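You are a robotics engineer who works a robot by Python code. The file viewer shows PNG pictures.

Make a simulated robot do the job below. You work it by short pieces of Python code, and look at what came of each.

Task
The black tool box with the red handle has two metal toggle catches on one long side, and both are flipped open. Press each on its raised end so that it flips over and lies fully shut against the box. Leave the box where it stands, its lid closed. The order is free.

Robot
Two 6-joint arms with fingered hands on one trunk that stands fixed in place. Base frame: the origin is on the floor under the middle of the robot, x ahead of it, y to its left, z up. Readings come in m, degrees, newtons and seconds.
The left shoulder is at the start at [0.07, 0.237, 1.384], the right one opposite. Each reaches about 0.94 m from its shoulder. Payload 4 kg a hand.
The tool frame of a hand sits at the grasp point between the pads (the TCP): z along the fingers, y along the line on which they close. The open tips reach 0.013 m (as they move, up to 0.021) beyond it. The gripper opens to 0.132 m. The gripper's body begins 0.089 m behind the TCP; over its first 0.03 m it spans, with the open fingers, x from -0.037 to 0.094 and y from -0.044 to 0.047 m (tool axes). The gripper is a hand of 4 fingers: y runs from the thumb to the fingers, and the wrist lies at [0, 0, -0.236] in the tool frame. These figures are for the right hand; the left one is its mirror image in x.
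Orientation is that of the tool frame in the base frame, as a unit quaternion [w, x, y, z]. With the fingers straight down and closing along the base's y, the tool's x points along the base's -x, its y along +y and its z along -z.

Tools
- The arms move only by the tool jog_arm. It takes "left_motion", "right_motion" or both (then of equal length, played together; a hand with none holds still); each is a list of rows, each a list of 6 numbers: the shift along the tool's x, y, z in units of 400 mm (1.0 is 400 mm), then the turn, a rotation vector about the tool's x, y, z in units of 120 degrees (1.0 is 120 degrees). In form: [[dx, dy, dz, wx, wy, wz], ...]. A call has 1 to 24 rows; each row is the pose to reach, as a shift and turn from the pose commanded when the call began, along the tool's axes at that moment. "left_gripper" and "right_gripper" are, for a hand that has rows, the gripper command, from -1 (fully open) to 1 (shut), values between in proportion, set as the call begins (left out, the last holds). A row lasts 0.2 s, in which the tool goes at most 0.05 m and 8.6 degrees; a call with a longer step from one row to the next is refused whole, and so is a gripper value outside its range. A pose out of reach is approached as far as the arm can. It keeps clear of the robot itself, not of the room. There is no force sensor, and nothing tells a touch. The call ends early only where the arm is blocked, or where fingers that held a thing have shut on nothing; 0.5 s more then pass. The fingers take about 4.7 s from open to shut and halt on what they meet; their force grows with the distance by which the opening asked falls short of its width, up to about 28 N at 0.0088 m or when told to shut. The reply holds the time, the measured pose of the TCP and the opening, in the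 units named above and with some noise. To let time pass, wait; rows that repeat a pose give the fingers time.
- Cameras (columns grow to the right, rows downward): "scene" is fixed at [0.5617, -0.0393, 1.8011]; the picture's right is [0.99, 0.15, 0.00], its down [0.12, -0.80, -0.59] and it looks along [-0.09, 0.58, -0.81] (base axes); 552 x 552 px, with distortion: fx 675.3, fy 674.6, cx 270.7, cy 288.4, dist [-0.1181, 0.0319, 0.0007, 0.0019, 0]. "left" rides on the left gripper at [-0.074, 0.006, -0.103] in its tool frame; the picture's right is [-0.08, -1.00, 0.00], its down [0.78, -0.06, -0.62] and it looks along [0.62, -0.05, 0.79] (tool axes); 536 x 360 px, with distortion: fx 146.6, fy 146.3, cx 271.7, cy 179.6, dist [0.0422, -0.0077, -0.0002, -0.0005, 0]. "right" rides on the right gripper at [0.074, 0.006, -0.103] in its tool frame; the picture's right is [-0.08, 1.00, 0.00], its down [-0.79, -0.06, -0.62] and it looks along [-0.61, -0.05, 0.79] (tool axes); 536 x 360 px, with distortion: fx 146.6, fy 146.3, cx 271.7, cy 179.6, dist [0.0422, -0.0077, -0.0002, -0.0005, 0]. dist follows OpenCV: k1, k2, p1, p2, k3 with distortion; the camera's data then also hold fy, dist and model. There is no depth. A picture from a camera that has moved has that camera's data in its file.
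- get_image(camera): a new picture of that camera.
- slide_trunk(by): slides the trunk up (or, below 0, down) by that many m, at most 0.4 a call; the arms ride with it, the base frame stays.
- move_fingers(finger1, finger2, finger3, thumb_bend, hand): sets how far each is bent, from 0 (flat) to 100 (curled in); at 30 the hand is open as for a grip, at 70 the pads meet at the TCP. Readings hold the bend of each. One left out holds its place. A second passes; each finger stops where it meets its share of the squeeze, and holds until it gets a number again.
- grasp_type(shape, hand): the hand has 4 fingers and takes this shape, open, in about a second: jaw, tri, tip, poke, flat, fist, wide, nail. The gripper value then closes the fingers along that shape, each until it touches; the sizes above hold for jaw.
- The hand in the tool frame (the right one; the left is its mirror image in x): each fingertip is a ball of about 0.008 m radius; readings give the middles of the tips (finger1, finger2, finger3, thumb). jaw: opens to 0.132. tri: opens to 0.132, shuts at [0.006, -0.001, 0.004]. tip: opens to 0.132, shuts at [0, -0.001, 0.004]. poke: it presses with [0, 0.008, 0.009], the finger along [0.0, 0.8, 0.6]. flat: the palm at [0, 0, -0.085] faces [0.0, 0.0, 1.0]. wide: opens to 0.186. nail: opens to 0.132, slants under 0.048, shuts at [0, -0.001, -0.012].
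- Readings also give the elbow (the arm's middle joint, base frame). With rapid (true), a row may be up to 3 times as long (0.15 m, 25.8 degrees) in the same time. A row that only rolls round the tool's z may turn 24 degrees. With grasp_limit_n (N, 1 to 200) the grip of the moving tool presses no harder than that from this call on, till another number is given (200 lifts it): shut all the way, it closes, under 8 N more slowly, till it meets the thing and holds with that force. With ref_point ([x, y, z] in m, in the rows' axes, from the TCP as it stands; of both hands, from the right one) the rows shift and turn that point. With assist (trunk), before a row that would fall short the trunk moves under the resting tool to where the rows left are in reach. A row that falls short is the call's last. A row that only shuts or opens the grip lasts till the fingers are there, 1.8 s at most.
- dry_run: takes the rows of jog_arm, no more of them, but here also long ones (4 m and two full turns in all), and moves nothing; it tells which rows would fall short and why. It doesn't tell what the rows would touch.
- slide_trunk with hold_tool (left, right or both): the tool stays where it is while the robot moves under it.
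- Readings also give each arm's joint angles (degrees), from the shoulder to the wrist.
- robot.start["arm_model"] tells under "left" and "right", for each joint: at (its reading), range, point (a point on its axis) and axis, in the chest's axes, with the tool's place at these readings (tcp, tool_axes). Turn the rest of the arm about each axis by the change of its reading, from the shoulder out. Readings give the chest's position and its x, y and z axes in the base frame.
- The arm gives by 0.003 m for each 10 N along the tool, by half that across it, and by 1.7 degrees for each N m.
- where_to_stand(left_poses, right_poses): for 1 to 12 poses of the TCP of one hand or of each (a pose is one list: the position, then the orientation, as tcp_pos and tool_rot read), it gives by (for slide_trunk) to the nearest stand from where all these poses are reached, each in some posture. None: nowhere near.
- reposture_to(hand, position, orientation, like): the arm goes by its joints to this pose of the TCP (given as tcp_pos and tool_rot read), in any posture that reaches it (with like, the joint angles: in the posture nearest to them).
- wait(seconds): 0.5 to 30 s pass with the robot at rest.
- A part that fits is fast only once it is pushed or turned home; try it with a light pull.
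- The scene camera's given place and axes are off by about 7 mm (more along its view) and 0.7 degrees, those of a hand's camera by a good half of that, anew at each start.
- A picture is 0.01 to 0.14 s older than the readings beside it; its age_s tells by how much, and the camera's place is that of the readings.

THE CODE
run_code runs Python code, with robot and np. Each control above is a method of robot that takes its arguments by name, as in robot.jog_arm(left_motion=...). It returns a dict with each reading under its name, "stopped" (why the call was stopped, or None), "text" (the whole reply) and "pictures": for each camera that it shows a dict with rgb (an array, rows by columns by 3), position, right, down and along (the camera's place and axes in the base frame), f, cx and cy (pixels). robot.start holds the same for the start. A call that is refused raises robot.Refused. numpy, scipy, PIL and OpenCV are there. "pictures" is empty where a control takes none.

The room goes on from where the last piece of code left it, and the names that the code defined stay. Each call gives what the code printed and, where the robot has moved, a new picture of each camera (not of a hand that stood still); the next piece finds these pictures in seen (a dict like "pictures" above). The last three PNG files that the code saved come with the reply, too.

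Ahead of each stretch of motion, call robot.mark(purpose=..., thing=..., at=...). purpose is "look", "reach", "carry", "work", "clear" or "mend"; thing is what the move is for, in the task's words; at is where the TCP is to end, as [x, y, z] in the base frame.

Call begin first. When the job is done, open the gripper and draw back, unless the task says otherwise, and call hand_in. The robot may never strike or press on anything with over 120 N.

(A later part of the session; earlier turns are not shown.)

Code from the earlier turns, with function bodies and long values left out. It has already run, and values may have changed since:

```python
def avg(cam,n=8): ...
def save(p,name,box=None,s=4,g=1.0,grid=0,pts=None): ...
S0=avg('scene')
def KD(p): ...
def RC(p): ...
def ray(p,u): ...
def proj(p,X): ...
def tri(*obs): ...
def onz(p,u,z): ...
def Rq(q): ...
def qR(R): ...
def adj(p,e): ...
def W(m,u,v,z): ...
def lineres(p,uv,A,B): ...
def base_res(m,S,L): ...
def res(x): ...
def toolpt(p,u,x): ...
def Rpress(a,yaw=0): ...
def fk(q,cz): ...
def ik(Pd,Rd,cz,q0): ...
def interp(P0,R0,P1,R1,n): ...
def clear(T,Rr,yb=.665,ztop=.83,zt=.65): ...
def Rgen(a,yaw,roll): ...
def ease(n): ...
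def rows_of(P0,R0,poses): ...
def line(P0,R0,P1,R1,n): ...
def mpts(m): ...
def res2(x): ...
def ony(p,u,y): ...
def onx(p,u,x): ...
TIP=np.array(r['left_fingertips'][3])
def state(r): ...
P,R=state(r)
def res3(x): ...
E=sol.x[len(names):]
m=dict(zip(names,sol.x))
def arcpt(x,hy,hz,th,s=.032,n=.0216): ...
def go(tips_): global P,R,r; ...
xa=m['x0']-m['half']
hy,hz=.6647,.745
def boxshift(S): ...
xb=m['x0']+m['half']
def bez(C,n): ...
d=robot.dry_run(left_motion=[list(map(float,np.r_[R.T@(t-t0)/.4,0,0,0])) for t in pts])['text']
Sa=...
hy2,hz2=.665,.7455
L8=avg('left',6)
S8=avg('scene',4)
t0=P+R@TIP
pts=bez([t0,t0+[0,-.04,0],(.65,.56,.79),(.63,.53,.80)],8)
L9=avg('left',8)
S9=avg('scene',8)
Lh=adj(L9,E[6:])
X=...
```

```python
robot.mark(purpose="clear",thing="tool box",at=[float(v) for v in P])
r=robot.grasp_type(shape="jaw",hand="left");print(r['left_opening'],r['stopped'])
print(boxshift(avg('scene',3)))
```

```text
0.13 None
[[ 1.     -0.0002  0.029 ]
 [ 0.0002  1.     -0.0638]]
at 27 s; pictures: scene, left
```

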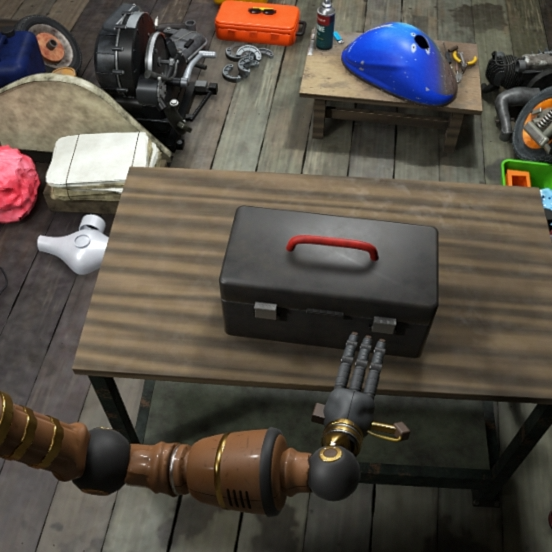

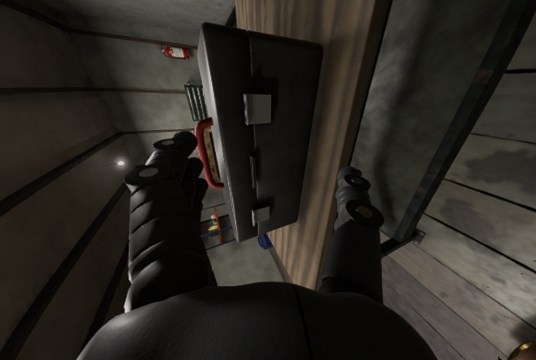

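Request:
hand_in()

```text
Handed in.
```

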